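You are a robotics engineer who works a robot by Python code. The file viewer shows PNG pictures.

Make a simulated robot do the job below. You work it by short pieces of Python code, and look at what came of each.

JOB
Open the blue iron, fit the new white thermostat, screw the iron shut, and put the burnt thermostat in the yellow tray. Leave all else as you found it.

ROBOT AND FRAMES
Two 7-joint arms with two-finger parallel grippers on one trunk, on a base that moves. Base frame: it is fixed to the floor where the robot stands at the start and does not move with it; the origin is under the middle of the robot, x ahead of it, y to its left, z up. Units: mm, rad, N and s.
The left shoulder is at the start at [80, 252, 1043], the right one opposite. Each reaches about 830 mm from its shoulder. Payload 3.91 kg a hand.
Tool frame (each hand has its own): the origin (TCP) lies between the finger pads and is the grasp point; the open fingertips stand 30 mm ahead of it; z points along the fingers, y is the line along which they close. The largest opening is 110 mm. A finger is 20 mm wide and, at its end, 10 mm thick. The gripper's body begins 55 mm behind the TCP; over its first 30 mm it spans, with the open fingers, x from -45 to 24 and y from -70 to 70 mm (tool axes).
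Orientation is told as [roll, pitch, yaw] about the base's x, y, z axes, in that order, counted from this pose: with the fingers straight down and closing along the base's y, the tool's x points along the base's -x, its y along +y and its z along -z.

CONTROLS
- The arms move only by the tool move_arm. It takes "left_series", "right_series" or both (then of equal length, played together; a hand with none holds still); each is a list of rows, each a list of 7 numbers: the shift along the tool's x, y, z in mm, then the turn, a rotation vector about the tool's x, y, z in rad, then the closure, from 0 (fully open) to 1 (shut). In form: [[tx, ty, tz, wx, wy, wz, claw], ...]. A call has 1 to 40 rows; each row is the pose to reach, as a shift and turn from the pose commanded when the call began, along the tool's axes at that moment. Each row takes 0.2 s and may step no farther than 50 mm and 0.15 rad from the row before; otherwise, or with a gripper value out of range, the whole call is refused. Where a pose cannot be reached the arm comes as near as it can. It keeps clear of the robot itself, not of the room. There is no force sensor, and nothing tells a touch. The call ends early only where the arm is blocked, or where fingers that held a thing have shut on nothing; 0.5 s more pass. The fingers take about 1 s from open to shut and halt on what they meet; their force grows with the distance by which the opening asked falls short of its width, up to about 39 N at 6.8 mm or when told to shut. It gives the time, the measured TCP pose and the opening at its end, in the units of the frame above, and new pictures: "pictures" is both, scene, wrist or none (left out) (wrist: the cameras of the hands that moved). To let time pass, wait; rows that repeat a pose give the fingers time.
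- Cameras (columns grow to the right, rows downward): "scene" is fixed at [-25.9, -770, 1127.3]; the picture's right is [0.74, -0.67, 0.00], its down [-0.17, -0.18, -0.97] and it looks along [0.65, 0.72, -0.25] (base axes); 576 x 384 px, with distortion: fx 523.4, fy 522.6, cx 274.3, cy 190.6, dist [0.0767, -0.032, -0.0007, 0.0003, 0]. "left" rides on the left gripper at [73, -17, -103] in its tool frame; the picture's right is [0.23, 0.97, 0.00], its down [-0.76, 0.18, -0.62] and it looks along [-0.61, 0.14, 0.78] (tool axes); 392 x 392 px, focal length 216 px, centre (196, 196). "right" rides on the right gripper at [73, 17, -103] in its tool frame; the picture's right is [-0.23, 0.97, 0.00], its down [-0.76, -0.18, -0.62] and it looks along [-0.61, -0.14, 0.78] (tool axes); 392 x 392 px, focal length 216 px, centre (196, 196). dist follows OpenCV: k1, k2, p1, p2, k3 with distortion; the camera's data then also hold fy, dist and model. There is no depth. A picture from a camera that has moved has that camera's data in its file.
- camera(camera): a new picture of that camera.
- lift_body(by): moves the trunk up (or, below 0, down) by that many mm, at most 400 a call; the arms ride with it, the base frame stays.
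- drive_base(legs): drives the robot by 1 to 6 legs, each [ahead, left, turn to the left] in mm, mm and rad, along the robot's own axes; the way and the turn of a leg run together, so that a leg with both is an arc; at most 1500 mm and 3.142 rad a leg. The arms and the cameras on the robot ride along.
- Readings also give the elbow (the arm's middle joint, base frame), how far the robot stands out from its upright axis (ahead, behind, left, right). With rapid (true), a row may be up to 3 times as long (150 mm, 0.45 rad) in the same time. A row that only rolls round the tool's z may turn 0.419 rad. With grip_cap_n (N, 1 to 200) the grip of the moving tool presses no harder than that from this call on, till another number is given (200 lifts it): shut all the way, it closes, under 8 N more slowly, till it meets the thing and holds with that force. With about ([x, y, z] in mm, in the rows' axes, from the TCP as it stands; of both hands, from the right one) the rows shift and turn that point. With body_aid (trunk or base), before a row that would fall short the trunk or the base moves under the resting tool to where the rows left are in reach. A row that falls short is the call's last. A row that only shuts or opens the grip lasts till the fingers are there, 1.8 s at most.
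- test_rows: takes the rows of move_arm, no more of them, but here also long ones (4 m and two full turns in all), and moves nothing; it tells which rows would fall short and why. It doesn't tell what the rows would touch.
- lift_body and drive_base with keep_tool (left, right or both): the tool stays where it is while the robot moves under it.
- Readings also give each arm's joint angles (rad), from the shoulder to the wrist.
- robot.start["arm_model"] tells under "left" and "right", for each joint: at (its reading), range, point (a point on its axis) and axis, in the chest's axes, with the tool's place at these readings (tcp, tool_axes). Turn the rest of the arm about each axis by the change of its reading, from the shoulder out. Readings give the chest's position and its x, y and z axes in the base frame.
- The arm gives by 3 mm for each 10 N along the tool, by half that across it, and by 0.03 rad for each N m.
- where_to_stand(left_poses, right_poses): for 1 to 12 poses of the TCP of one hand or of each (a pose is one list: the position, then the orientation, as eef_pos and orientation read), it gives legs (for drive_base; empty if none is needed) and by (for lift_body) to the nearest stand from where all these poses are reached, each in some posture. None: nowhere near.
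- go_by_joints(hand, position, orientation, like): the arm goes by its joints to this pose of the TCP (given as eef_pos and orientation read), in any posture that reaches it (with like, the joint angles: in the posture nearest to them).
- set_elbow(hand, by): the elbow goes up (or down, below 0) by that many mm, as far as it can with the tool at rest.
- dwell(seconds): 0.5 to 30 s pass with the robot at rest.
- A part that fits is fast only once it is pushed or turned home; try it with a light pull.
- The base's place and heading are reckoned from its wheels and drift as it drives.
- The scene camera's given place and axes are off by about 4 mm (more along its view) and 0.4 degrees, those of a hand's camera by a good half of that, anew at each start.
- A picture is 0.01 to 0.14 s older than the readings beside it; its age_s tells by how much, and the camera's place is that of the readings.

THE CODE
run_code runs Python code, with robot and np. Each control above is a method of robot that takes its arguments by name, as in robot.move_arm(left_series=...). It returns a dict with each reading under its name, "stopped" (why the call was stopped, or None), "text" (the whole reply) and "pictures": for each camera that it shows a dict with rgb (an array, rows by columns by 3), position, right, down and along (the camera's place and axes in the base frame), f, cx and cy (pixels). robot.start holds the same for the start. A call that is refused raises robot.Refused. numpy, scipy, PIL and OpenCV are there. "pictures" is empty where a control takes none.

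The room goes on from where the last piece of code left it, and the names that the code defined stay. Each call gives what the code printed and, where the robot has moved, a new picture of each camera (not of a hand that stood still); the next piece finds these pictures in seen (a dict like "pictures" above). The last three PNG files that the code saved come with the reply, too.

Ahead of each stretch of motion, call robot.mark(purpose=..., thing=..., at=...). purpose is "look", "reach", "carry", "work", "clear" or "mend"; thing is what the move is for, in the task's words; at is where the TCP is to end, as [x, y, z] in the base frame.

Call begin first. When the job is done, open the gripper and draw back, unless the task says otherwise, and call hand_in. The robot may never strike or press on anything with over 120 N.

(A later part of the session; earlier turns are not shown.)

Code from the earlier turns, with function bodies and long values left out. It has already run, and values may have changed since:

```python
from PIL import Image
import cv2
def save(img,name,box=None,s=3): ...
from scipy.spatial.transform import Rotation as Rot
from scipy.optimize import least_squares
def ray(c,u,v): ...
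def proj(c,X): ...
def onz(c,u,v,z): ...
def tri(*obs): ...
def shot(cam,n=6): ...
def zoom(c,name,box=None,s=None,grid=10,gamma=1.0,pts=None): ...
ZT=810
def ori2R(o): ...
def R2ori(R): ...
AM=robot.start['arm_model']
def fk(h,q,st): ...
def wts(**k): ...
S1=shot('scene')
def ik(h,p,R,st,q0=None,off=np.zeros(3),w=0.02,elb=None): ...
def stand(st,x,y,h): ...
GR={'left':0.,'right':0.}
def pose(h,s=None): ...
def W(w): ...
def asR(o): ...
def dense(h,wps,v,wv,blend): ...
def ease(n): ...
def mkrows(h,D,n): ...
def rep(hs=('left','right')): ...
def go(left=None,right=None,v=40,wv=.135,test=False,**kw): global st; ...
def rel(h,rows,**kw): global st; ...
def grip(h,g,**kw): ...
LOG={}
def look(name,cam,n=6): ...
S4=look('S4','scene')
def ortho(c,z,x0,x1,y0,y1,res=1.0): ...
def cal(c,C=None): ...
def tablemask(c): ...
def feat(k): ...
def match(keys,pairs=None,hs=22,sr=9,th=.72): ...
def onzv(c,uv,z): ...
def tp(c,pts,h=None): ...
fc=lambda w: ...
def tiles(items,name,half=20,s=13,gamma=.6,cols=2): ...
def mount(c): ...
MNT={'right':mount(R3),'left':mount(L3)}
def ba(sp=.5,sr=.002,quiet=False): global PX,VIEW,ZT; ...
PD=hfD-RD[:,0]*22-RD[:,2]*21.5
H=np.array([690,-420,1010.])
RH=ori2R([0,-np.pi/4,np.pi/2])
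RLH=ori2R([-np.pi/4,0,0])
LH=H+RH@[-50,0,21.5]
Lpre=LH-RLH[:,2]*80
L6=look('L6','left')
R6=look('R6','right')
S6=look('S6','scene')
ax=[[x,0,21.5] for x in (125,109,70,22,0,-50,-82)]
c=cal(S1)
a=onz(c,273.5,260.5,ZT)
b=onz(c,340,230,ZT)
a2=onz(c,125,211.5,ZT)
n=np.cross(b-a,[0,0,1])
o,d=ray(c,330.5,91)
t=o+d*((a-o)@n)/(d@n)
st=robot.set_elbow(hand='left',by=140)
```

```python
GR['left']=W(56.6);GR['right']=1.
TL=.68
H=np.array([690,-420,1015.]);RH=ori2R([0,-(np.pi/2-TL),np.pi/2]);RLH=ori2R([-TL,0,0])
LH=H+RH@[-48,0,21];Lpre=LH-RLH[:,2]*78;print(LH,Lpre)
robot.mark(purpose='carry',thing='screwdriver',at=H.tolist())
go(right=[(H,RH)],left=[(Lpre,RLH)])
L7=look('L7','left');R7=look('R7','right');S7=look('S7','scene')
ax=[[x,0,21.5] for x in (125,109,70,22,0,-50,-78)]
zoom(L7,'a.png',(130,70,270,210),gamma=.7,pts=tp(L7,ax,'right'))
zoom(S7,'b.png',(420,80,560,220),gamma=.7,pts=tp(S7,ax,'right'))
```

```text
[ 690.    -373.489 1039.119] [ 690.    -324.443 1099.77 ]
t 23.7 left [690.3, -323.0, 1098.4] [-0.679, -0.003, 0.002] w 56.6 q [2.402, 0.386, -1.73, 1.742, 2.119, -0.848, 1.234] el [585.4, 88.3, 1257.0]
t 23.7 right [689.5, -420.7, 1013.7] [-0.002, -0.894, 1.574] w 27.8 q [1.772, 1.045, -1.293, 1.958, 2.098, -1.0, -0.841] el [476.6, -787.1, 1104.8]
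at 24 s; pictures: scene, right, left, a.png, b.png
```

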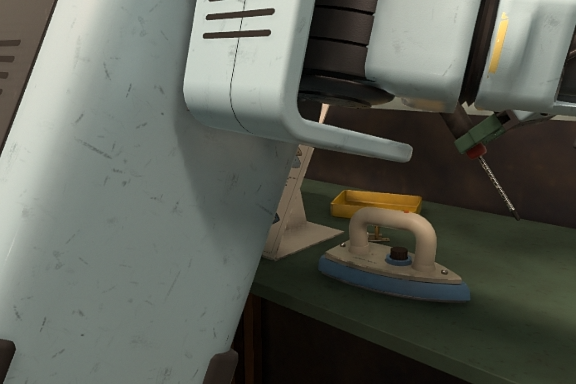

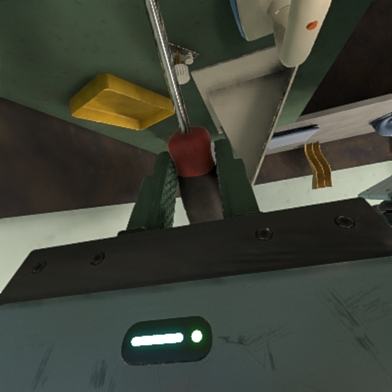

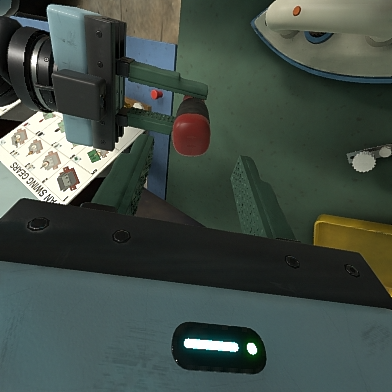

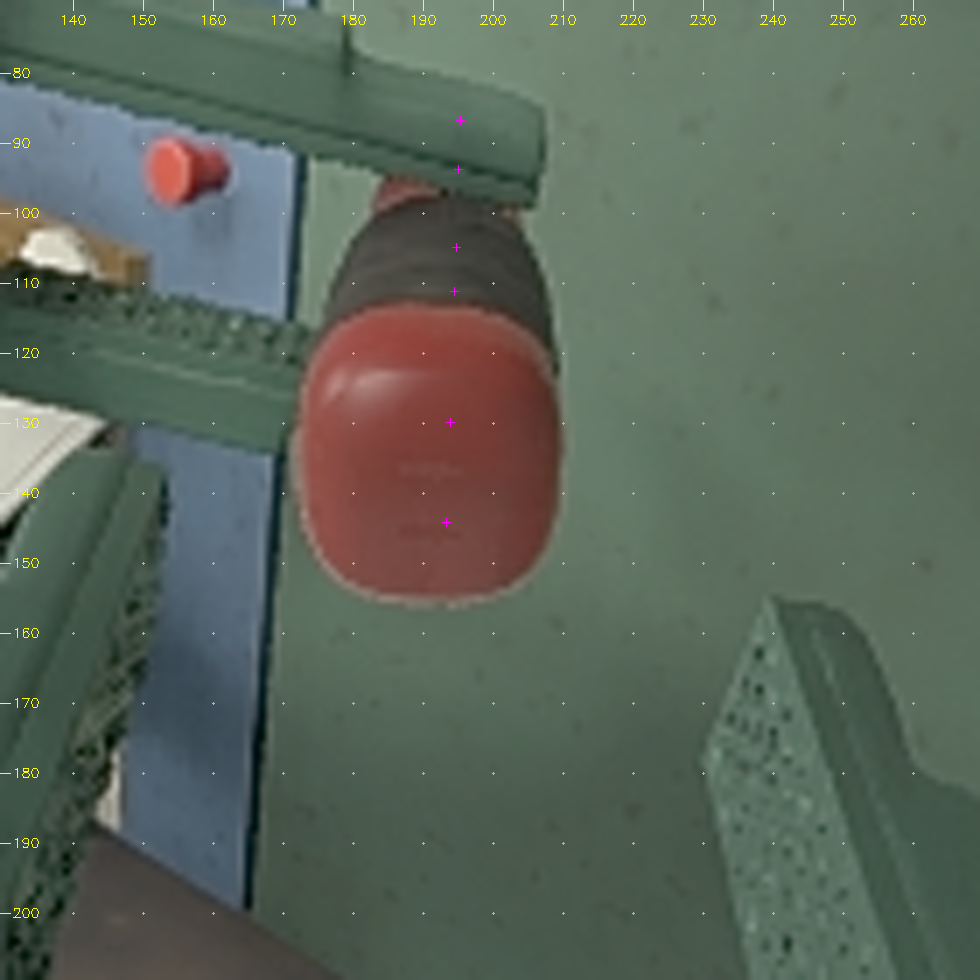

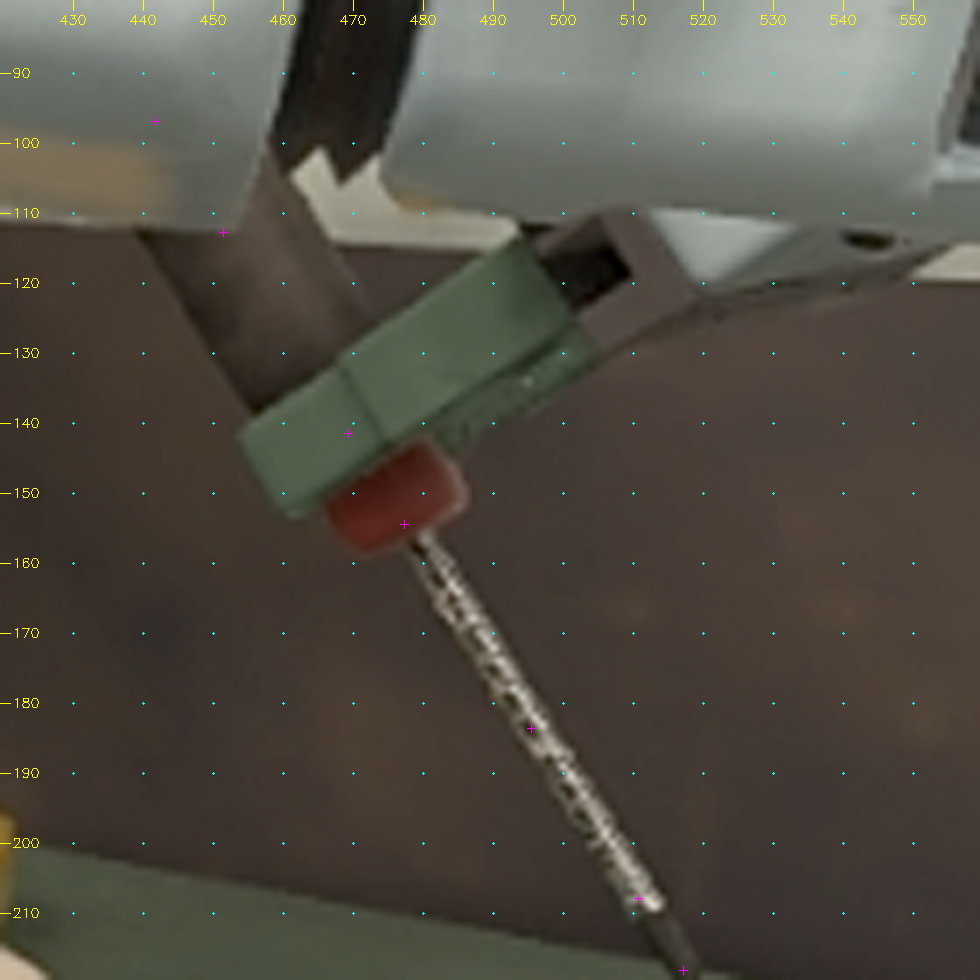

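```python
ML=cal(MNT['left']);MR=cal(MNT['right'])
pl,Rl=pose('left');pr,Rr=pose('right')
print((np.array(ax)@Rr.T+pr-pl)@Rl)
for uv,z in (((192,112.8),64),((191,155.8),55),((172.3,134),60),((209.8,134),60),((176,114),90),((208.6,114),90)): print(uv,onz(ML,*uv,z))
for k,c in LOG.items():
    if 'poses' in c and c['cam']!='scene': m=mount(c);print(k,m['position'],m['along'],m['right'])
# shaft in the right hand
print(onz(MR,185.3,131,21),onz(MR,152,0,21))
```

```text
[[  1.465  -1.063 252.219]
 [  1.44   -1.098 236.219]
 [  1.378  -1.184 197.219]
 [  1.302  -1.29  149.219]
 [  1.267  -1.338 127.22 ]
 [  1.188  -1.448  77.22 ]
 [  1.143  -1.51   49.22 ]]
(192, 112.8) [18.794 -6.357 64.   ]
(191, 155.8) [-12.027  -0.251  55.   ]
(172.3, 134) [  0.647 -18.109  60.   ]
(209.8, 134) [ 7.303 10.523 60.   ]
(176, 114) [  6.433 -18.414  90.   ]
(208.6, 114) [12.888  9.399 90.   ]
R3 [  72.279   17.963 -101.264] [-0.607 -0.143  0.782] [-0.227  0.974  0.002]
L3 [  73.544  -16.727 -102.547] [-0.607  0.14   0.782] [0.226 0.974 0.   ]
R4 [  72.478   17.353 -102.636] [-0.605 -0.141  0.783] [-0.228  0.974 -0.   ]
R5 [  71.936   17.6   -100.744] [-0.605 -0.143  0.783] [-0.226  0.974  0.003]
L6 [  74.844  -16.679 -101.438] [-0.608  0.143  0.781] [0.229 0.974 0.   ]
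R6 [  72.609   17.192 -101.199] [-0.606 -0.143  0.782] [-0.228  0.974  0.001]
L7 [  74.124  -17.048 -103.208] [-0.607  0.14   0.782] [0.227 0.974 0.001]
R7 [  74.184   18.1   -102.117] [-0.603 -0.142  0.785] [-0.228  0.974  0.001]
[23.571 -0.224 21.   ] [82.776  0.899 21.   ]
at 24 s; pictures: none, as the robot has not moved
```

```python
robot.mark(purpose='reach',thing='screwdriver',at=LH.tolist())
rel('left',[[2.2*min(1,3*f),-2.8*min(1,3*f),80*f,0,0,0,W(56.6-12*f)] for f in ease(5)])
L8=look('L8','left');R8=look('R8','right')
print(R8['position'],R7['position'],R8['tool'][0],R7['tool'][0])
zoom(L8,'a.png',(120,90,270,240),gamma=.6,pts=proj(ML,[[x,y,z] for z in (30,15,0) for x,y in ((0,-15),(0,15),(15,0))]))
```

```text
t 25.0 left [688.3, -375.0, 1036.9] [-0.68, -0.002, 0.001] w 45.5 q [2.327, 0.23, -1.81, 1.681, 2.019, -0.714, 1.3] el [603.2, 36.9, 1236.2]
[ 671.7 -546.7 1019.8] [ 671.6 -546.8 1019.8] [ 689.8 -420.7 1013.6] [ 689.5 -420.7 1013.7]
at 25 s; pictures: scene, left, a.png
```

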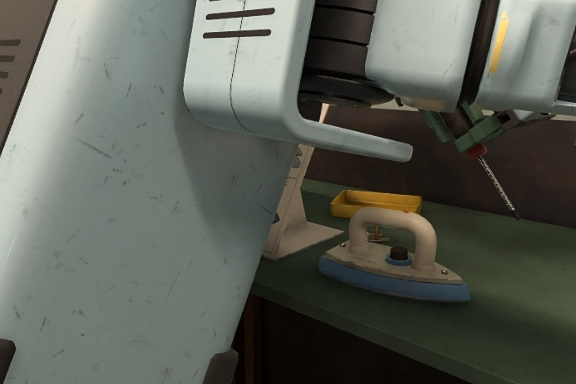

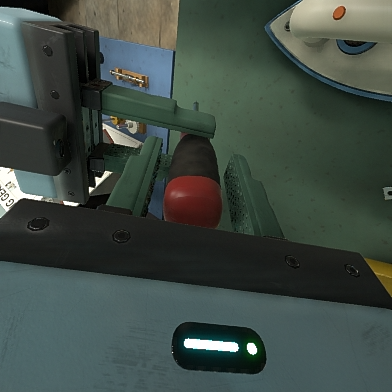

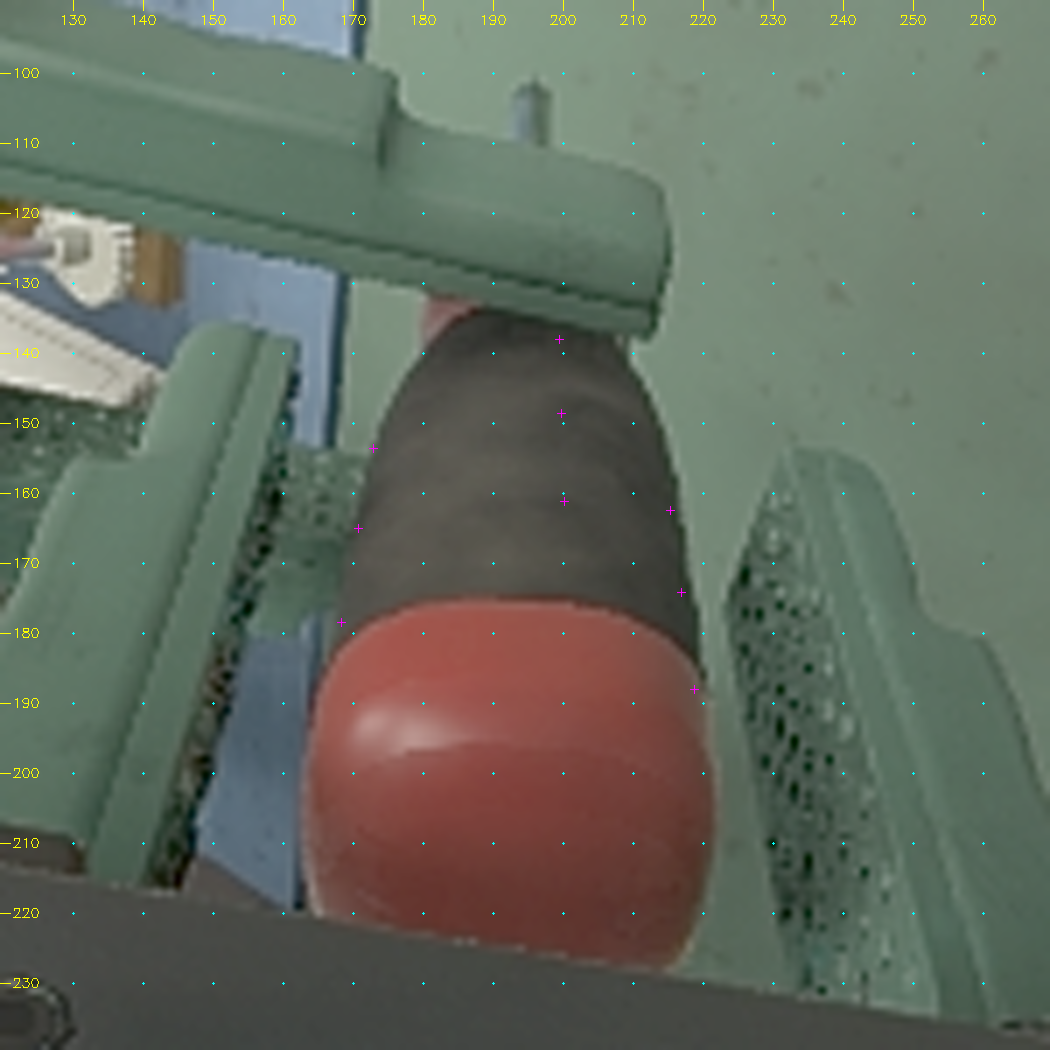

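```python
grip('left',1.)
HAND=(pose('left'),pose('right'))
robot.mark(purpose='clear',thing='screwdriver',at=(H-RH[:,2]*50).tolist())
g=W(44)
rel('right',[[0,0,0,0,0,0,g]]+[[0,0,-50*f,0,0,0,g] for f in ease(4)])
L9=look('L9','left');R9=look('R9','right');S9=look('S9','scene')
axl=[[0,0,z] for z in (172,156,120,70)]
zoom(L9,'a.png',(120,80,270,240),gamma=.6,pts=proj(ML,axl))
zoom(R9,'b.png',(80,0,330,240),gamma=.6,pts=tp(R9,axl,'left'))
zoom(S9,'c.png',(420,100,560,240),gamma=.6,pts=tp(S9,axl,'left'))
```

```text
t 25.5 left [688.3, -375.1, 1037.0] [-0.68, -0.002, 0.001] w 29.0 q [2.327, 0.23, -1.81, 1.681, 2.018, -0.714, 1.3] el [603.2, 36.9, 1236.2]
t 27.1 right [690.3, -458.3, 1044.2] [-0.002, -0.894, 1.573] w 44.1 q [1.796, 1.115, -1.227, 1.927, 2.183, -1.11, -0.89] el [454.6, -799.0, 1117.9]
at 27 s; pictures: scene, right, left, a.png, b.png, c.png
```

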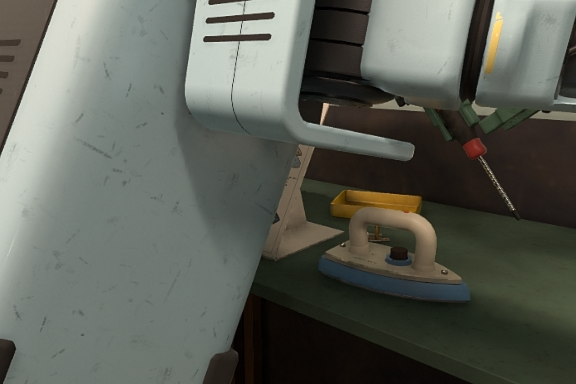

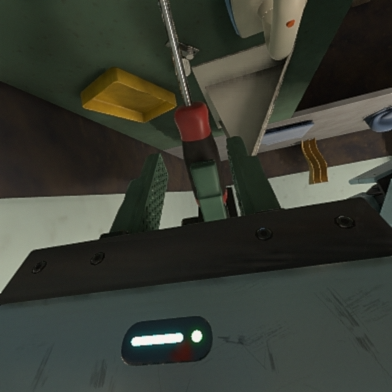

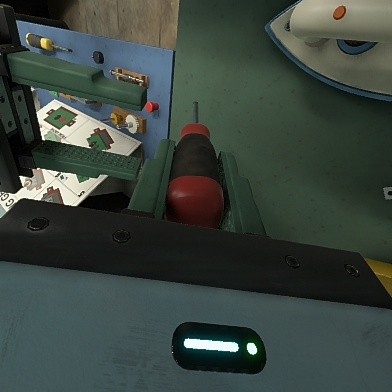

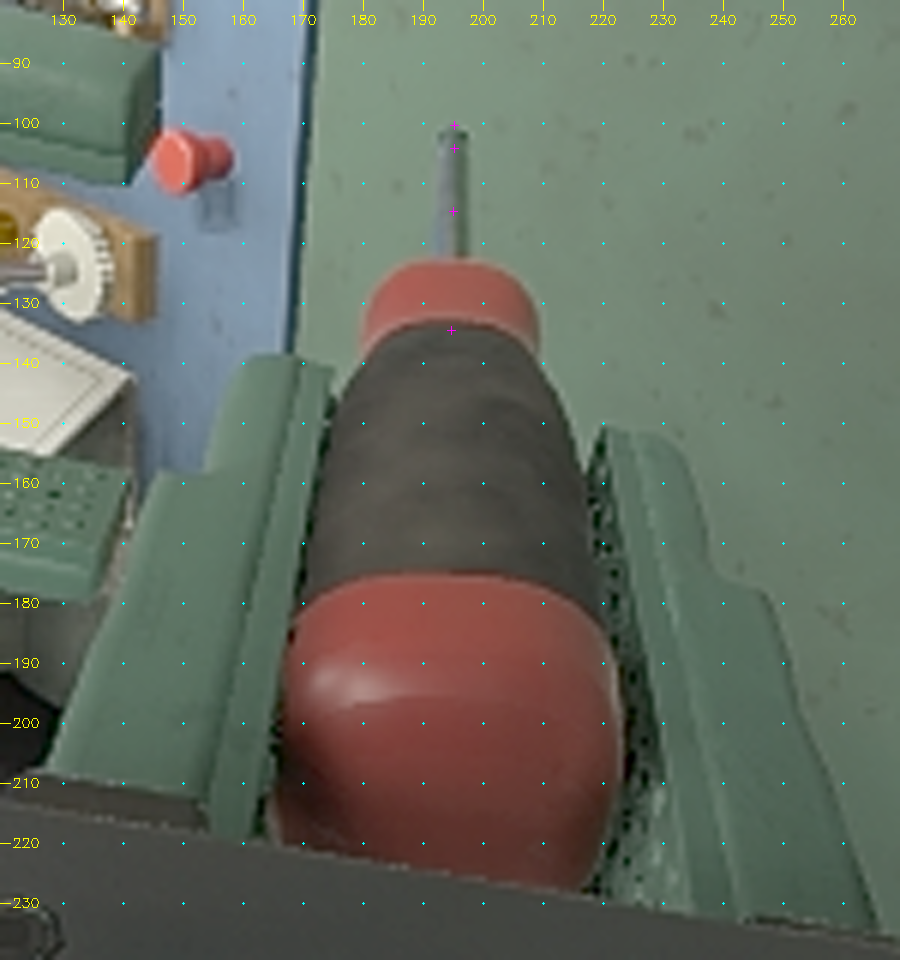

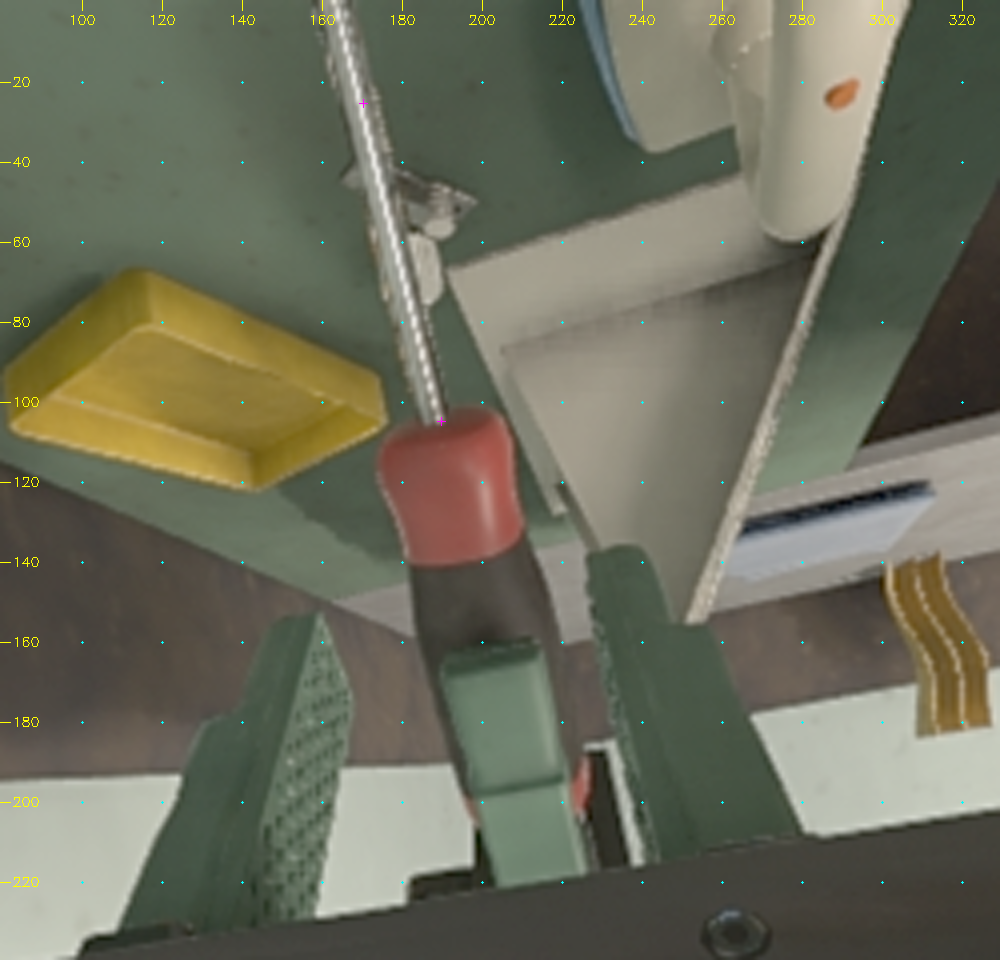

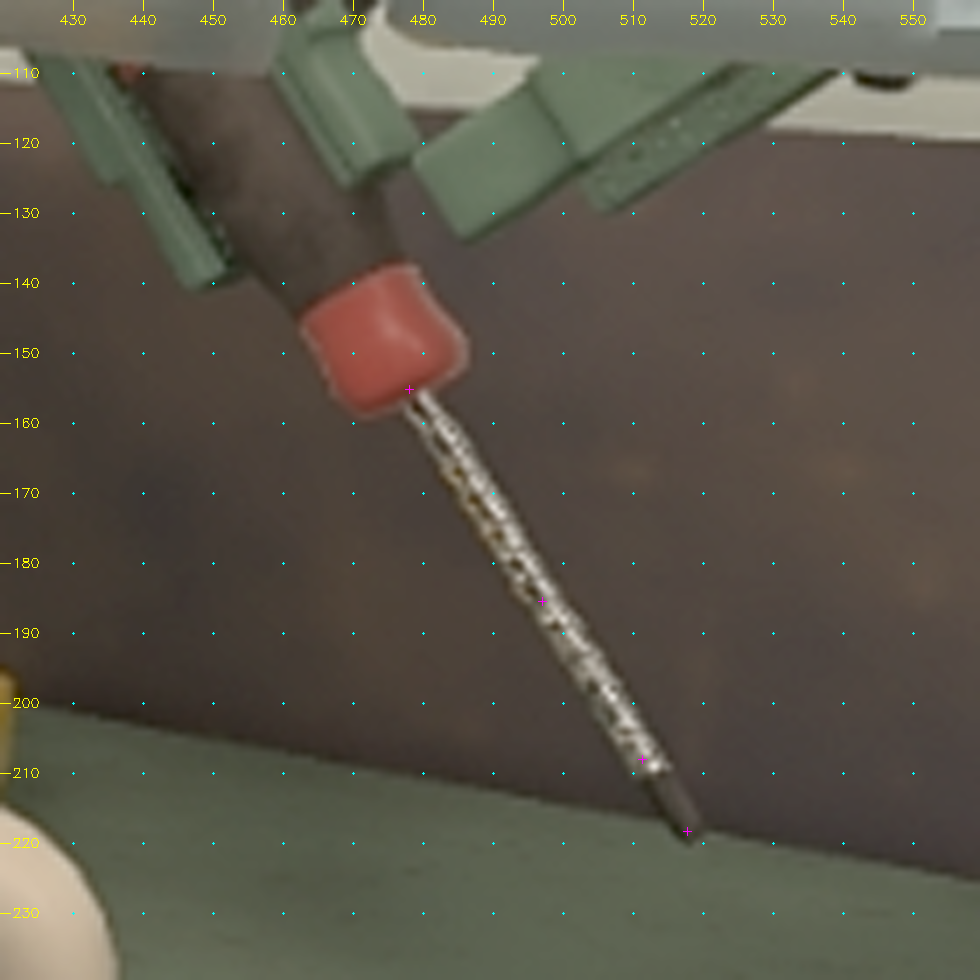

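```python
from scipy.spatial import cKDTree
TIP=np.array([0,0,173.5])
def box(x,y,z,s=10):
    g=[np.linspace(a,b,max(2,int(abs(b-a)/s)+1)) for a,b in (x,y,z)];return np.array(np.meshgrid(*g)).reshape(3,-1).T
def handpts(h,w,drv=False):
    sg=-1 if h=='left' else 1
    P=[box((-45,24),(-70,70),(-100,-55)),box((-40,40),(-40,40),(-190,-100)),box((52,105),(sg*17-25,sg*17+25),(-140,-85))]
    for s in(-1,1): P+=[box((-10,10),(s*w/2,s*(w/2+10)),(0,30),5),box((-10,10),(s*w/2,s*(w/2+16)),(-55,3),5)]
    if drv: P+=[box((-15,15),(-15,15),(-25,70),6),box((-3,3),(-3,3),(70,173),4)]
    return np.vstack(P)
fs=PX['fs'].copy();rs=PX['rs'].copy();U=(fs-rs)*[1,1,0];U/=np.linalg.norm(U);K=np.array([0,0,1.]);N=np.cross(K,U);IC=(fs+rs)/2;YAW=np.arctan2(-U[1],-U[0]);print(U,N,YAW,np.linalg.norm(fs-rs))
B=np.c_[U,N,K]
IRON=np.vstack([box((-66,64),(-13,13),(0,73),5),box((-95,115),(-55,55),(-35,-3),8)])@B.T+IC
a_,b_,t_=np.array([508,-183,799.]),np.array([458,240,799.]),np.array([665,-162,1063.])
CARD=np.array([a_+i*(b_-a_)+j*(t_-a_) for i in np.linspace(0,1,40) for j in np.linspace(0,1,30)])
DRV={'left':True,'right':False}
def segd(P,a,b):
    t=np.clip((P-a)@(b-a)/((b-a)@(b-a)),0,1);return np.linalg.norm(P-a-t[:,None]*(b-a),axis=1).min()
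def check(left=None,right=None,v=40,wv=.135,every=2):
    D={h:dense(h,w or [(None,)],v,wv,0) for h,w in (('left',left),('right',right))};n=int(np.ceil(max(d[0][-1] for d in D.values())))+2
    rows={h:mkrows(h,D[h],n) for h in D};q={h:np.array(st[h+'_joint angles']) for h in D}
    for i in range(n):
        C={};J={};E={}
        for h in D:
            p0,R0_=pose(h);r=rows[h][i];p=p0+R0_@r[:3];R=R0_@Rot.from_rotvec(r[3:6]).as_matrix()
            C[h]=handpts(h,max(110*(1-r[6]),29 if DRV[h] else 0),DRV[h])@R.T+p
            q0=q[h];rg=np.array(AM[h]['range'])
            def f(x):
                a,Bm,_=fk(h,x,st);return np.r_[(a-p)/10,Rot.from_matrix(Bm@R.T).as_rotvec()*20,.3*(x-q0)]
            s=least_squares(f,np.clip(q0,rg[:,0]+1e-3,rg[:,1]-1e-3),bounds=rg.T);q[h]=s.x;J[h]=fk(h,s.x,st)[2];E[h]=np.linalg.norm(s.fun[:6])
        if i%every==0 or i==n-1:
            dd=lambda A,Bq:round(cKDTree(A).query(Bq)[0].min())
            print(i,'LR',dd(C['left'],C['right']),'L-Rarm',round(segd(C['left'],J['right'][3],J['right'][5])-55),'iron',dd(C['left'],IRON),dd(C['right'],IRON),'card',dd(C['left'],CARD),dd(C['right'],CARD),[round(min(segd(CARD,J[h][3],J[h][5]),segd(CARD,J[h][1],J[h][3]))-65) for h in D],'minz',round(C['right'][:,2].min()),*[f"{h[0]}{q[h].round(1)} {E[h]:.1f}" for h,w in (('left',left),('right',right)) if w])
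BAR=IC+U*8+K*(895-IC[2]);RS=ori2R([.96,0,YAW]);print(BAR,(PX['lamp']-IC)@B)
Lw=[([655,-430,1040],[-.25,0,0]),]
Rm=ori2R([-.3,0,0])@Rot.from_rotvec([0,0,1.5]).as_matrix()
Lw=[([648,-425,1042],Rm),(fs+K*(173.5+14),[0,0,-3.0])]
Rw=[([722,-440,1010],[.45,-.45,1.4],W(55)),(BAR-RS[:,2]*62,RS,W(55))]
check(Lw,Rw)
```

```text
[ 0.142 -0.99   0.   ] [ 0.99   0.142 -0.   ] 1.7131210255274045 163.08054992611423
[ 586.239 -360.266  895.   ] [21.424 -0.061 74.575]
0 LR 17 L-Rarm 157 iron 77 123 card 97 264 [72, 390] minz 1016 l[ 2.3  0.2 -1.8  1.7  2.  -0.7  1.3] 0.0 r[ 1.8  1.1 -1.2  1.9  2.2 -1.1 -0.9] 0.0
2 LR 7 L-Rarm 125 iron 69 120 card 105 262 [77, 380] minz 1007 l[ 2.3  0.2 -1.8  1.6  2.  -0.8  1. ] 0.0 r[ 1.8  1.  -1.3  1.9  2.2 -1.2 -0.8] 0.0
4 LR 1 L-Rarm 101 iron 62 117 card 122 260 [84, 368] minz 996 l[ 2.3  0.1 -1.7  1.6  2.  -0.9  0.8] 0.0 r[ 1.9  1.  -1.3  1.8  2.1 -1.3 -0.8] 0.0
6 LR 1 L-Rarm 100 iron 56 115 card 134 259 [91, 356] minz 985 l[ 2.3  0.1 -1.7  1.5  2.  -1.   0.6] 0.0 r[ 1.9  0.9 -1.3  1.7  2.1 -1.4 -0.7] 0.0
8 LR 1 L-Rarm 104 iron 51 114 card 131 258 [99, 344] minz 975 l[ 2.3  0.  -1.7  1.5  2.  -1.1  0.4] 0.0 r[ 1.9  0.8 -1.4  1.6  2.1 -1.5 -0.7] 0.0
10 LR 1 L-Rarm 73 iron 47 111 card 134 254 [107, 330] minz 964 l[ 2.3 -0.  -1.7  1.5  1.9 -1.1  0.2] 0.0 r[ 2.   0.7 -1.4  1.5  2.1 -1.6 -0.7] 0.0
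12 LR 1 L-Rarm 36 iron 44 95 card 141 242 [113, 303] minz 951 l[ 2.3 -0.1 -1.7  1.5  1.9 -1.2 -0.1] 0.0 r[ 2.   0.7 -1.5  1.5  2.1 -1.7 -0.7] 0.0
14 LR 2 L-Rarm 14 iron 37 80 card 144 228 [111, 274] minz 937 l[ 2.3 -0.1 -1.7  1.4  1.9 -1.3 -0.3] 0.0 r[ 2.   0.6 -1.5  1.5  2.2 -1.7 -0.6] 0.0
16 LR 2 L-Rarm 2 iron 32 66 card 145 209 [109, 245] minz 924 l[ 2.3 -0.1 -1.6  1.4  1.9 -1.3 -0.6] 0.0 r[ 1.9  0.5 -1.5  1.4  2.2 -1.8 -0.6] 0.0
18 LR 16 L-Rarm -4 iron 27 53 card 158 189 [109, 216] minz 912 l[ 2.3 -0.2 -1.6  1.4  1.9 -1.4 -0.8] 0.0 r[ 1.9  0.5 -1.6  1.4  2.2 -1.9 -0.6] 0.0
20 LR 29 L-Rarm -18 iron 21 42 card 179 170 [110, 187] minz 900 l[ 2.3 -0.2 -1.6  1.4  1.9 -1.4 -1. ] 0.0 r[ 1.9  0.4 -1.6  1.4  2.2 -1.9 -0.6] 0.0
22 LR 41 L-Rarm -25 iron 17 32 card 202 150 [112, 159] minz 888 l[ 2.3 -0.2 -1.6  1.4  1.9 -1.5 -1.3] 0.0 r[ 1.9  0.3 -1.6  1.3  2.2 -2.  -0.6] 0.0
24 LR 49 L-Rarm -26 iron 15 28 card 204 140 [114, 147] minz 883 l[ 2.3 -0.3 -1.6  1.4  1.8 -1.5 -1.4] 0.0 r[ 1.9  0.3 -1.7  1.3  2.2 -2.  -0.6] 0.0
at 27 s; pictures: none, as the robot has not moved
```

```python
def ort(c,z,O=None,Bm=None,ur=(-125,135),nr=(-75,75),res=.25,name=None,gamma=.6,step=10):
    O=IC if O is None else O;Bm=B if Bm is None else Bm
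    us=np.arange(*ur,res);ns=np.arange(nr[1],nr[0],-res);Nn,Uu=np.meshgrid(ns,us,indexing='ij')
    P=np.c_[Uu.ravel(),Nn.ravel(),np.zeros(Uu.size)]@Bm.T+[O[0],O[1],z]
    uv=proj(c,P).reshape(*Uu.shape,2).astype(np.float32);a=cv2.remap(c['rgb'],uv[...,0],uv[...,1],cv2.INTER_CUBIC);a=(255*(a/255.)**gamma).astype(np.uint8)
    for u in range(int(np.ceil(ur[0]/step)*step),int(ur[1]),step):
        X=int((u-ur[0])/res);cv2.putText(a,str(u),(X-12,12),0,.38,(255,255,0),1)
        for n in range(int(np.ceil(nr[0]/step)*step),int(nr[1]),step):
            Y=int((nr[1]-n)/res);cv2.circle(a,(X,Y),1,(255,0,255) if n==0 or u==0 else (0,255,255),-1);cv2.putText(a,str(n),(0,Y+4),0,.38,(255,255,0),1)
    if name: Image.fromarray(a).save(name)
    return a
ort(VIEW['R3'],814,name='a.png');ort(cal(L6),814,name='b.png');
```

```text
at 27 s; pictures: a.png, b.png
```

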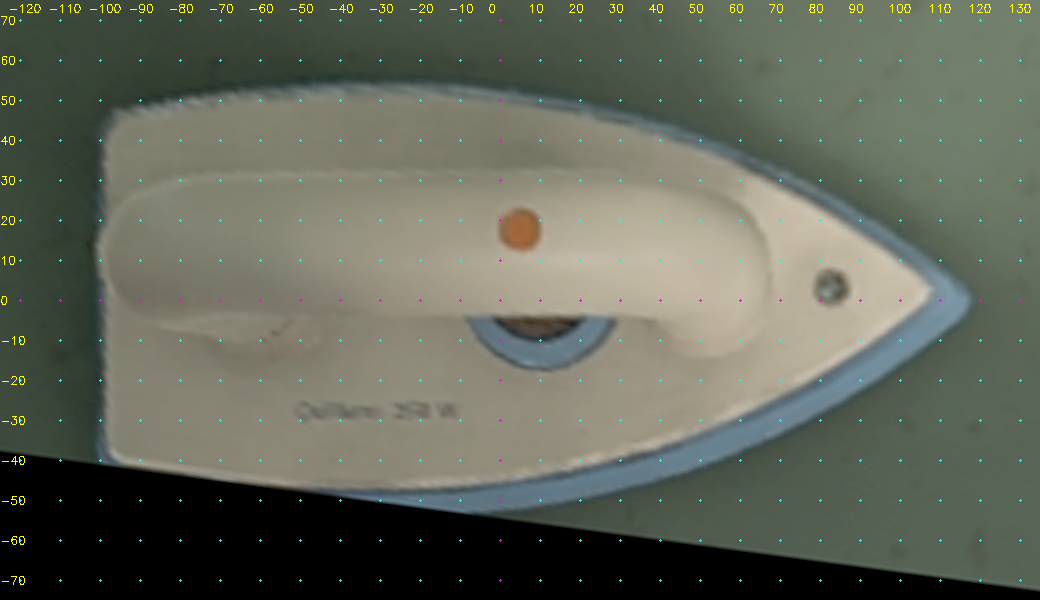

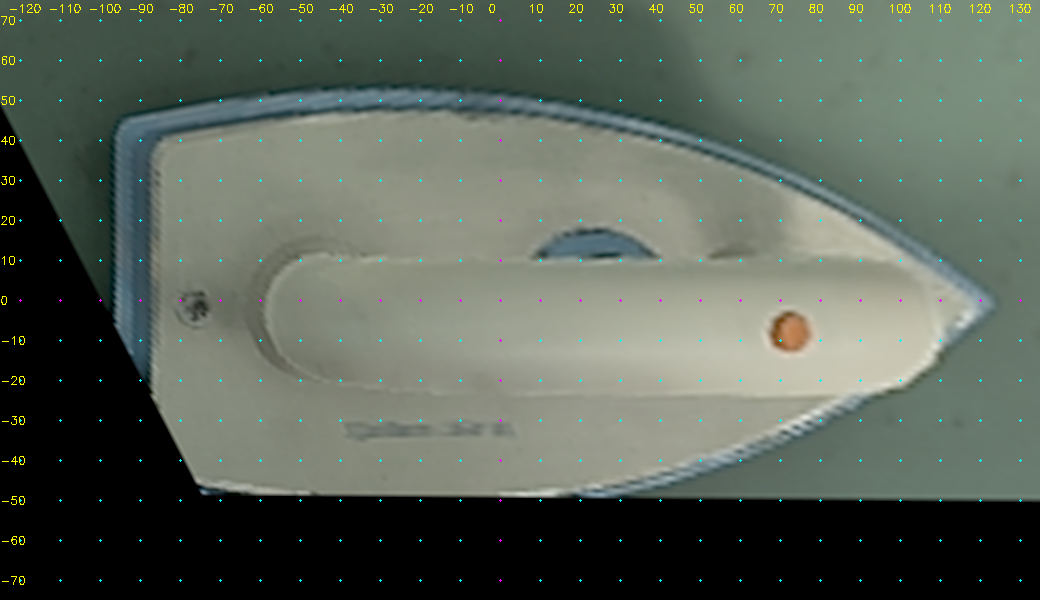

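```python
hw=lambda u:np.interp(u,[-97,-60,-25,10,40,70,95,118],[45,51,53,50,43,30,16,1])
IRONL=box((-97,118),(-55,55),(-35,-2),4);IRONL=np.vstack([IRONL[np.abs(IRONL[:,1])<=hw(IRONL[:,0])],box((-66,64),(-13,13),(0,50),5),box((-55,52),(-13,13),(50,73),5)]);IRON=IRONL@B.T+IC
def I(u,n,z): return np.array([*(IC+U*u+N*n)[:2],z])
RS=ori2R([0,-.95,YAW]);PS=I(66,0,833)-RS@[10,0,30];print(PS)
Rw=[([655,-515,1010],[0,-.92,1.62],W(40)),(PS+U*45+K*70,RS),(PS+K*16+U*6,RS,W(38))]
Lw=[([668,-405,1045],ori2R([-.42,0,0])@Rot.from_rotvec([0,0,1.5]).as_matrix()),(fs+K*(173.5+14),[0,0,-3.0])]
check(Lw,Rw)
```

```text
[ 597.102 -436.077  858.585]
0 LR 20 L-Rarm 161 iron 94 127 card 96 266 [71, 393] minz 1014 l[ 2.3  0.2 -1.8  1.7  2.  -0.7  1.3] 0.0 r[ 1.8  1.1 -1.2  1.9  2.2 -1.1 -0.9] 0.0
2 LR 25 L-Rarm 160 iron 92 122 card 102 280 [75, 405] minz 1005 l[ 2.3  0.2 -1.8  1.6  2.  -0.8  1. ] 0.0 r[ 1.8  1.2 -1.2  1.9  2.2 -1.1 -1. ] 0.0
4 LR 28 L-Rarm 162 iron 89 120 card 115 295 [80, 420] minz 994 l[ 2.3  0.2 -1.7  1.6  2.  -0.9  0.8] 0.0 r[ 1.7  1.2 -1.2  2.   2.2 -1.1 -1. ] 0.0
6 LR 33 L-Rarm 170 iron 85 122 card 115 310 [85, 435] minz 984 l[ 2.3  0.1 -1.7  1.6  2.  -1.   0.6] 0.0 r[ 1.7  1.3 -1.2  2.   2.3 -1.1 -1.1] 0.0
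8 LR 34 L-Rarm 175 iron 81 117 card 106 315 [90, 438] minz 970 l[ 2.3  0.1 -1.7  1.6  2.  -1.   0.3] 0.0 r[ 1.7  1.3 -1.2  2.   2.3 -1.1 -1.2] 0.0
10 LR 28 L-Rarm 173 iron 79 100 card 104 307 [96, 431] minz 952 l[ 2.3  0.1 -1.7  1.5  1.9 -1.1  0.1] 0.0 r[ 1.6  1.3 -1.3  2.   2.3 -1.1 -1.2] 0.0
12 LR 18 L-Rarm 169 iron 73 84 card 113 298 [99, 423] minz 934 l[ 2.3  0.  -1.7  1.5  1.9 -1.1 -0.1] 0.0 r[ 1.6  1.3 -1.3  2.   2.3 -1.  -1.2] 0.0
14 LR 8 L-Rarm 153 iron 54 68 card 117 289 [99, 414] minz 917 l[ 2.3 -0.  -1.6  1.5  1.9 -1.2 -0.4] 0.0 r[ 1.6  1.3 -1.3  2.1  2.3 -1.  -1.3] 0.0
16 LR 1 L-Rarm 125 iron 39 53 card 127 280 [100, 406] minz 899 l[ 2.3 -0.1 -1.6  1.5  1.9 -1.3 -0.6] 0.0 r[ 1.5  1.3 -1.3  2.1  2.2 -1.  -1.3] 0.0
18 LR 2 L-Rarm 99 iron 29 36 card 146 269 [102, 395] minz 882 l[ 2.3 -0.1 -1.6  1.4  1.9 -1.4 -0.8] 0.0 r[ 1.5  1.3 -1.3  2.1  2.2 -0.9 -1.3] 0.0
20 LR 6 L-Rarm 82 iron 22 17 card 173 257 [106, 381] minz 864 l[ 2.3 -0.2 -1.6  1.4  1.9 -1.4 -1.1] 0.0 r[ 1.5  1.2 -1.4  2.1  2.2 -0.9 -1.3] 0.0
22 LR 13 L-Rarm 79 iron 17 7 card 199 245 [111, 368] minz 847 l[ 2.3 -0.2 -1.6  1.4  1.9 -1.5 -1.3] 0.0 r[ 1.4  1.2 -1.4  2.1  2.1 -0.8 -1.3] 0.0
24 LR 16 L-Rarm 77 iron 15 6 card 204 239 [114, 361] minz 839 l[ 2.3 -0.3 -1.6  1.4  1.9 -1.5 -1.4] 0.0 r[ 1.4  1.2 -1.4  2.1  2.1 -0.8 -1.3] 0.0
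at 27 s; pictures: none, as the robot has not moved
```

```python
Rw=[([668,-520,1020],[0,-.92,1.62],W(40)),(PS+U*95+K*90,RS,W(38))]
Lw=[([662,-408,1045],ori2R([-.38,0,0])@Rot.from_rotvec([0,0,1.5]).as_matrix()),(fs+K*(173.5+14),[0,0,-3.0])]
check(Lw,Rw,every=3)
```

```text
0 LR 19 L-Rarm 160 iron 94 128 card 96 266 [71, 393] minz 1015 l[ 2.3  0.2 -1.8  1.7  2.  -0.7  1.3] 0.0 r[ 1.8  1.1 -1.2  1.9  2.2 -1.1 -0.9] 0.0
3 LR 30 L-Rarm 153 iron 89 127 card 108 283 [78, 408] minz 1007 l[ 2.3  0.2 -1.7  1.6  2.  -0.9  0.9] 0.0 r[ 1.8  1.2 -1.2  1.9  2.2 -1.1 -1. ] 0.0
6 LR 36 L-Rarm 157 iron 81 129 card 120 301 [87, 426] minz 999 l[ 2.3  0.1 -1.7  1.6  2.  -1.   0.6] 0.0 r[ 1.7  1.2 -1.2  1.9  2.3 -1.1 -1. ] 0.0
9 LR 44 L-Rarm 178 iron 74 134 card 111 319 [97, 438] minz 991 l[ 2.3  0.1 -1.7  1.5  1.9 -1.1  0.2] 0.0 r[ 1.7  1.3 -1.2  1.9  2.3 -1.2 -1.1] 0.0
12 LR 45 L-Rarm 187 iron 67 130 card 119 326 [104, 438] minz 976 l[ 2.3  0.  -1.7  1.5  1.9 -1.1 -0.1] 0.0 r[ 1.7  1.3 -1.2  1.9  2.3 -1.2 -1.2] 0.0
15 LR 43 L-Rarm 156 iron 43 120 card 126 327 [103, 438] minz 959 l[ 2.3 -0.1 -1.6  1.5  1.9 -1.3 -0.5] 0.0 r[ 1.6  1.3 -1.2  2.   2.3 -1.1 -1.2] 0.0
18 LR 45 L-Rarm 130 iron 28 112 card 148 327 [105, 438] minz 941 l[ 2.3 -0.1 -1.6  1.4  1.9 -1.4 -0.8] 0.0 r[ 1.6  1.3 -1.3  2.   2.3 -1.1 -1.3] 0.0
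21 LR 49 L-Rarm 125 iron 19 106 card 189 327 [109, 438] minz 924 l[ 2.3 -0.2 -1.6  1.4  1.9 -1.5 -1.2] 0.0 r[ 1.6  1.4 -1.3  2.   2.3 -1.1 -1.4] 0.0
24 LR 55 L-Rarm 129 iron 15 101 card 204 327 [114, 438] minz 913 l[ 2.3 -0.3 -1.6  1.4  1.9 -1.5 -1.4] 0.0 r[ 1.5  1.4 -1.3  2.   2.3 -1.1 -1.4] 0.0
at 27 s; pictures: none, as the robot has not moved
```

```python
go(Lw,Rw,test=True)
```

```text
every row is in reach
at 27 s; pictures: scene
```

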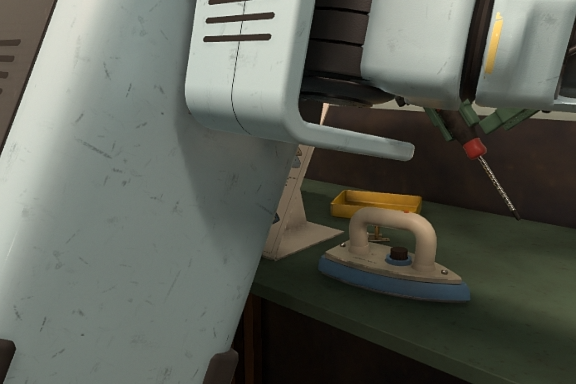

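```python
robot.mark(purpose='carry',thing='screwdriver to the front screw of the blue iron',at=(fs+K*187.5).tolist())
go(Lw,Rw)
L10=look('L10','left');R10=look('R10','right');S10=look('S10','scene')
def tipw(c=None):
    p,R=(c['poses']['left'] if c else pose('left'));return p+R@TIP
print(tipw()-fs)
def three(cs,P,name='a.png',**k):
    tiles([(c,proj(cal(c),P),proj(cal(c),[P,tipw(c)])) for c in cs],name,**k)
three([L10,R10,S10],fs)
```

```text
t 32.8 left [601.5, -432.2, 1026.5] [0.01, -0.025, -2.918] w 29.0 q [2.136, -0.253, -1.464, 1.388, 1.681, -1.649, -1.265] el [598.9, -123.1, 1184.0]
t 32.8 right [609.7, -531.8, 950.0] [0.007, -0.943, 1.706] w 38.0 q [1.564, 1.389, -1.321, 2.011, 2.351, -1.093, -1.401] el [369.4, -835.0, 1112.2]
[ 0.986 -1.791 17.871]
at 33 s; pictures: scene, right, left, a.png
```

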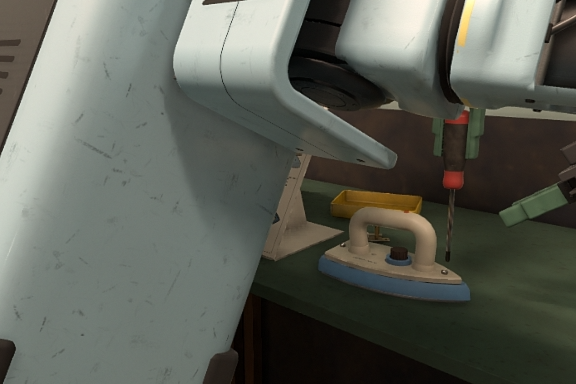

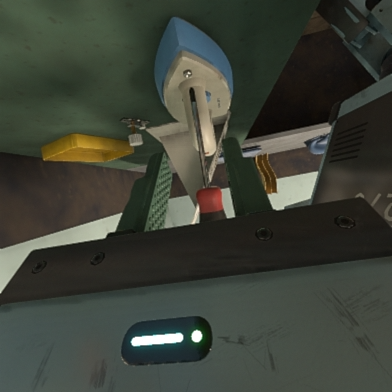

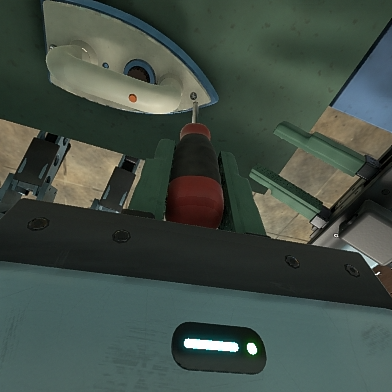

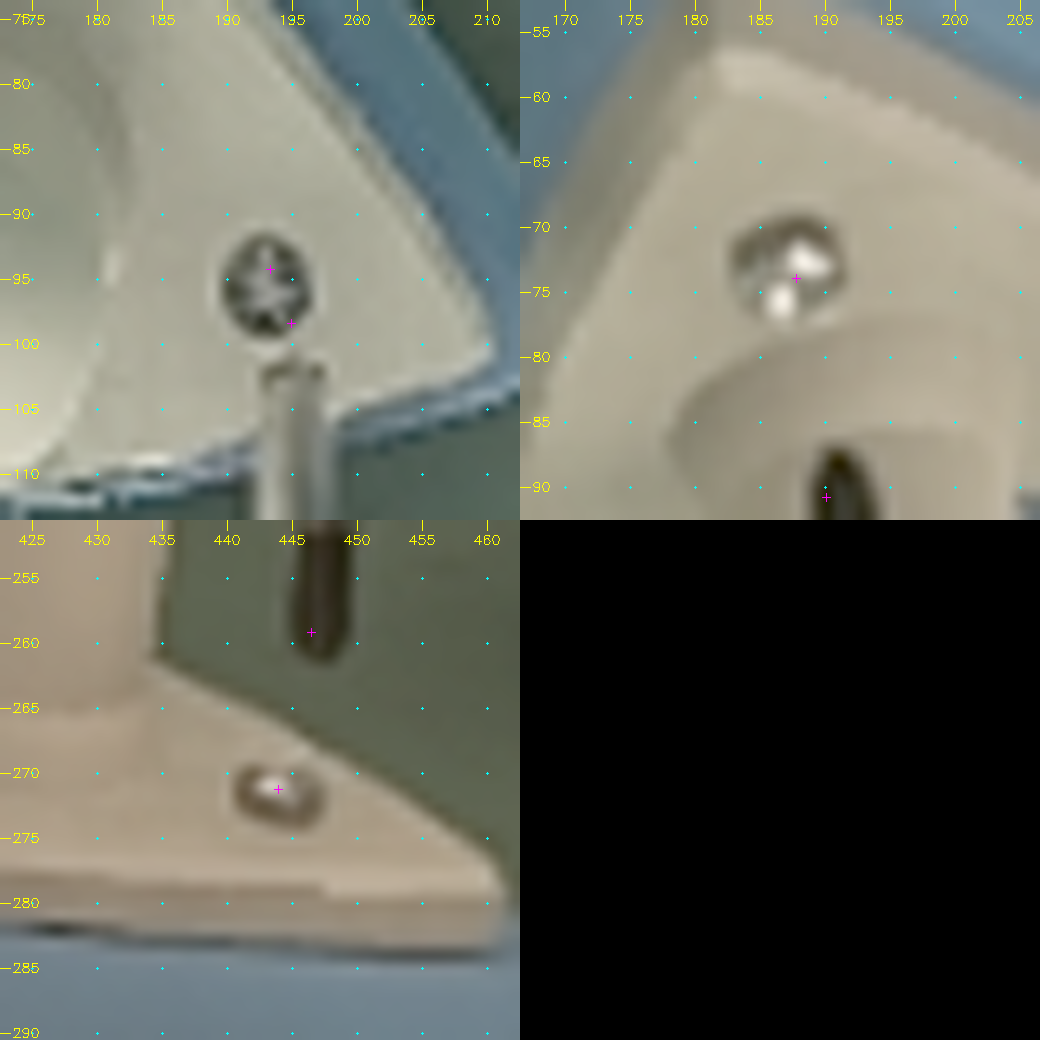

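```python
print(st['text'])
def camR(c):
    A=np.array([c['right'],c['down'],c['along']]).T;Uq,_,Vt=np.linalg.svd(A);return Uq@Vt
for h in MNT:
    ms=[mount(c) for k,c in LOG.items() if c['cam']==h and 'poses' in c and k not in('L10',)]
    print(h,np.array([m['position'] for m in ms]).T)
    d=dict(MNT[h]);d['position']=np.mean([m['position'] for m in ms],0);d['right'],d['down'],d['along']=Rot.from_matrix([camR(m) for m in ms]).mean().as_matrix().T;MNT[h]=d
    print(d['position'],np.array([Rot.from_matrix(camR(m)@camR(d).T).as_rotvec() for m in ms]).std(0)*1e3)
def toolfromcam(c):
    m=MNT[c['cam']];R=camR(c)@camR(m).T;return c['position']-R@m['position'],R
for c in (L10,look('tmp','left',1),R10):
    p,R=toolfromcam(c);print(p,R2ori(R))
del LOG['tmp']
```

```text
clock: 32.8
left_eef_pos: [601.5, -432.2, 1026.5]
left_orientation: [0.01, -0.025, -2.918]
left_width: 29.0
left_joint angles: [2.136, -0.253, -1.464, 1.388, 1.681, -1.649, -1.265]
left_elbow: [598.9, -123.1, 1184.0]
left hand out of reach, approached as far as the arm can: row 25 (row 25: the arm would meet the robot's body; short by 4.0 mm and 0.087 rad)
right_eef_pos: [609.7, -531.8, 950.0]
right_orientation: [0.007, -0.943, 1.706]
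right_width: 38.0
right_joint angles: [1.564, 1.389, -1.321, 2.011, 2.351, -1.093, -1.401]
right_elbow: [369.4, -835.0, 1112.2]
left joints allow a turn about the tool's z of: [1.745, 0.0]
right joints allow a turn about the tool's z of: [4.363, -1.571]
trunk travel left (down, up): [-407.0, 107.0]
robot x, y, heading: [223.5, -264.8, 0.002]
stands out: [474.0, 288.0, 319.0, 643.0]
chest position: [268.0, -262.1, 1153.8]
chest axes: [[0.8986, -0.001, -0.4389], [0.0011, 1.0, 0.0], [0.4389, -0.0004, 0.8986]]
right [[  72.279   72.478   71.936   72.609   74.184   74.055   72.577   74.342]
 [  17.963   17.353   17.6     17.192   18.1     18.173   17.671   16.867]
 [-101.264 -102.636 -100.744 -101.199 -102.117 -102.116 -104.586 -100.958]]
[  73.058   17.615 -101.952] [1.405 2.04  0.638]
left [[  73.544   74.844   74.124   74.367   74.367]
 [ -16.727  -16.679  -17.048  -17.318  -17.318]
 [-102.547 -101.438 -103.208 -102.96  -102.96 ]]
[  74.249  -17.018 -102.623] [0.977 1.276 1.018]
[ 598.643 -433.155 1025.689] [ 0.013 -0.02  -2.918]
[ 598.643 -433.155 1025.689] [ 0.013 -0.02  -2.918]
[ 610.64  -531.643  948.833] [ 0.005 -0.947  1.706]
at 33 s; pictures: none, as the robot has not moved
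```

```python
def T(rows,h='left'): print(rows,'->',robot.test_rows(**{h+'_series':rows})['text'])
T([[0,0,10,0,0,0,1]])
T([[0,0,0,0,0,1.5,1]])
for a in (-.1,-.3,-1,-2,-3): T([[0,0,0,0,0,a,1]])
p,R=pose('left')
for d in ([0,30,0],[0,-15,0],[30,0,0],[-30,0,0],[0,0,-60]):
    t=[round(float(x),1) for x in R.T@d];print(d);T([t+[0,0,0,1],t+[0,0,-1,1],t+[0,0,-2,1],t+[0,0,-3,1]])
```

```text
[[0, 0, 10, 0, 0, 0, 1]] -> every row is in reach
[[0, 0, 0, 0, 0, 1.5, 1]] -> every row is in reach
[[0, 0, 0, 0, 0, -0.1, 1]] -> every row is in reach
[[0, 0, 0, 0, 0, -0.3, 1]] -> every row is in reach
[[0, 0, 0, 0, 0, -1, 1]] -> every row is in reach
[[0, 0, 0, 0, 0, -2, 1]] -> every row is in reach
[[0, 0, 0, 0, 0, -3, 1]] -> every row is in reach
[0, 30, 0]
[[6.6, -29.3, -0.5, 0, 0, 0, 1], [6.6, -29.3, -0.5, 0, 0, -1, 1], [6.6, -29.3, -0.5, 0, 0, -2, 1], [6.6, -29.3, -0.5, 0, 0, -3, 1]] -> every row is in reach
[0, -15, 0]
[[-3.3, 14.6, 0.2, 0, 0, 0, 1], [-3.3, 14.6, 0.2, 0, 0, -1, 1], [-3.3, 14.6, 0.2, 0, 0, -2, 1], [-3.3, 14.6, 0.2, 0, 0, -3, 1]] -> left hand would fall short: row 1, 2, 3, 4 (row 1: the arm would meet the robot's body; short by 15.0 mm and 0.0 rad; no clear posture reaches the last pose from here; it does with the base -71.0 mm ahead and -71.0 to the left; it does with the tool turned by [-0.262, -0.017, 0.0] rad about the base axes; with body_aid the robot looks for a place from which the rows are in reach)
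[30, 0, 0]
[[29.2, 6.7, -0.7, 0, 0, 0, 1], [29.2, 6.7, -0.7, 0, 0, -1, 1], [29.2, 6.7, -0.7, 0, 0, -2, 1], [29.2, 6.7, -0.7, 0, 0, -3, 1]] -> left hand would fall short: row 2 (row 2: the arm would meet the robot's body; short by 0.0 mm and 0.995 rad; another posture of the arm reaches the last pose; with body_aid the robot looks for a place from which the rows are in reach)
[-30, 0, 0]
[[-29.2, -6.7, 0.7, 0, 0, 0, 1], [-29.2, -6.7, 0.7, 0, 0, -1, 1], [-29.2, -6.7, 0.7, 0, 0, -2, 1], [-29.2, -6.7, 0.7, 0, 0, -3, 1]] -> every row is in reach
[0, 0, -60]
[[1.5, -0.6, 60.0, 0, 0, 0, 1], [1.5, -0.6, 60.0, 0, 0, -1, 1], [1.5, -0.6, 60.0, 0, 0, -2, 1], [1.5, -0.6, 60.0, 0, 0, -3, 1]] -> every row is in reach
at 33 s; pictures: scene
```

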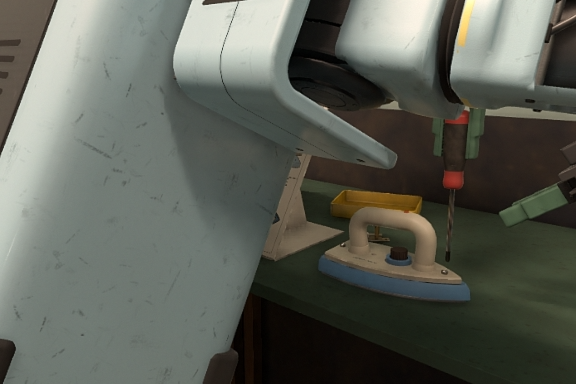

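```python
c=cal(L10)
for p in ((38,135),(70,142),(120,155),(140,160)): print([onz(c,*p,z).round() for z in (0,150)])
zoom(L10,'a.png',(0,90,200,230),gamma=.7)
zoom(R10,'b.png',(240,0,392,210),gamma=.6)
c=cal(R10)
for p in ((322,20),(330,40),(370,75),(392,20)): print([onz(c,*p,z).round() for z in (0,150)])
```

```text
[array([-165.,  149.,    0.]), array([-55.,  76., 150.])]
[array([-133.,  -13.,    0.]), array([-27., -64., 150.])]
[array([ -93., -284.,    0.]), array([   8., -300.,  150.])]
[array([ -75., -399.,    0.]), array([  24., -399.,  150.])]
[array([-439.,  845.,    0.]), array([-274.,  608.,  150.])]
[array([-657., 1105.,    0.]), array([-457.,  827.,  150.])]
[array([-1739.,  2039.,     0.]), array([-1369.,  1613.,   150.])]
[array([-1059.,  1000.,     0.]), array([-796.,  739.,  150.])]
at 33 s; pictures: a.png, b.png
```

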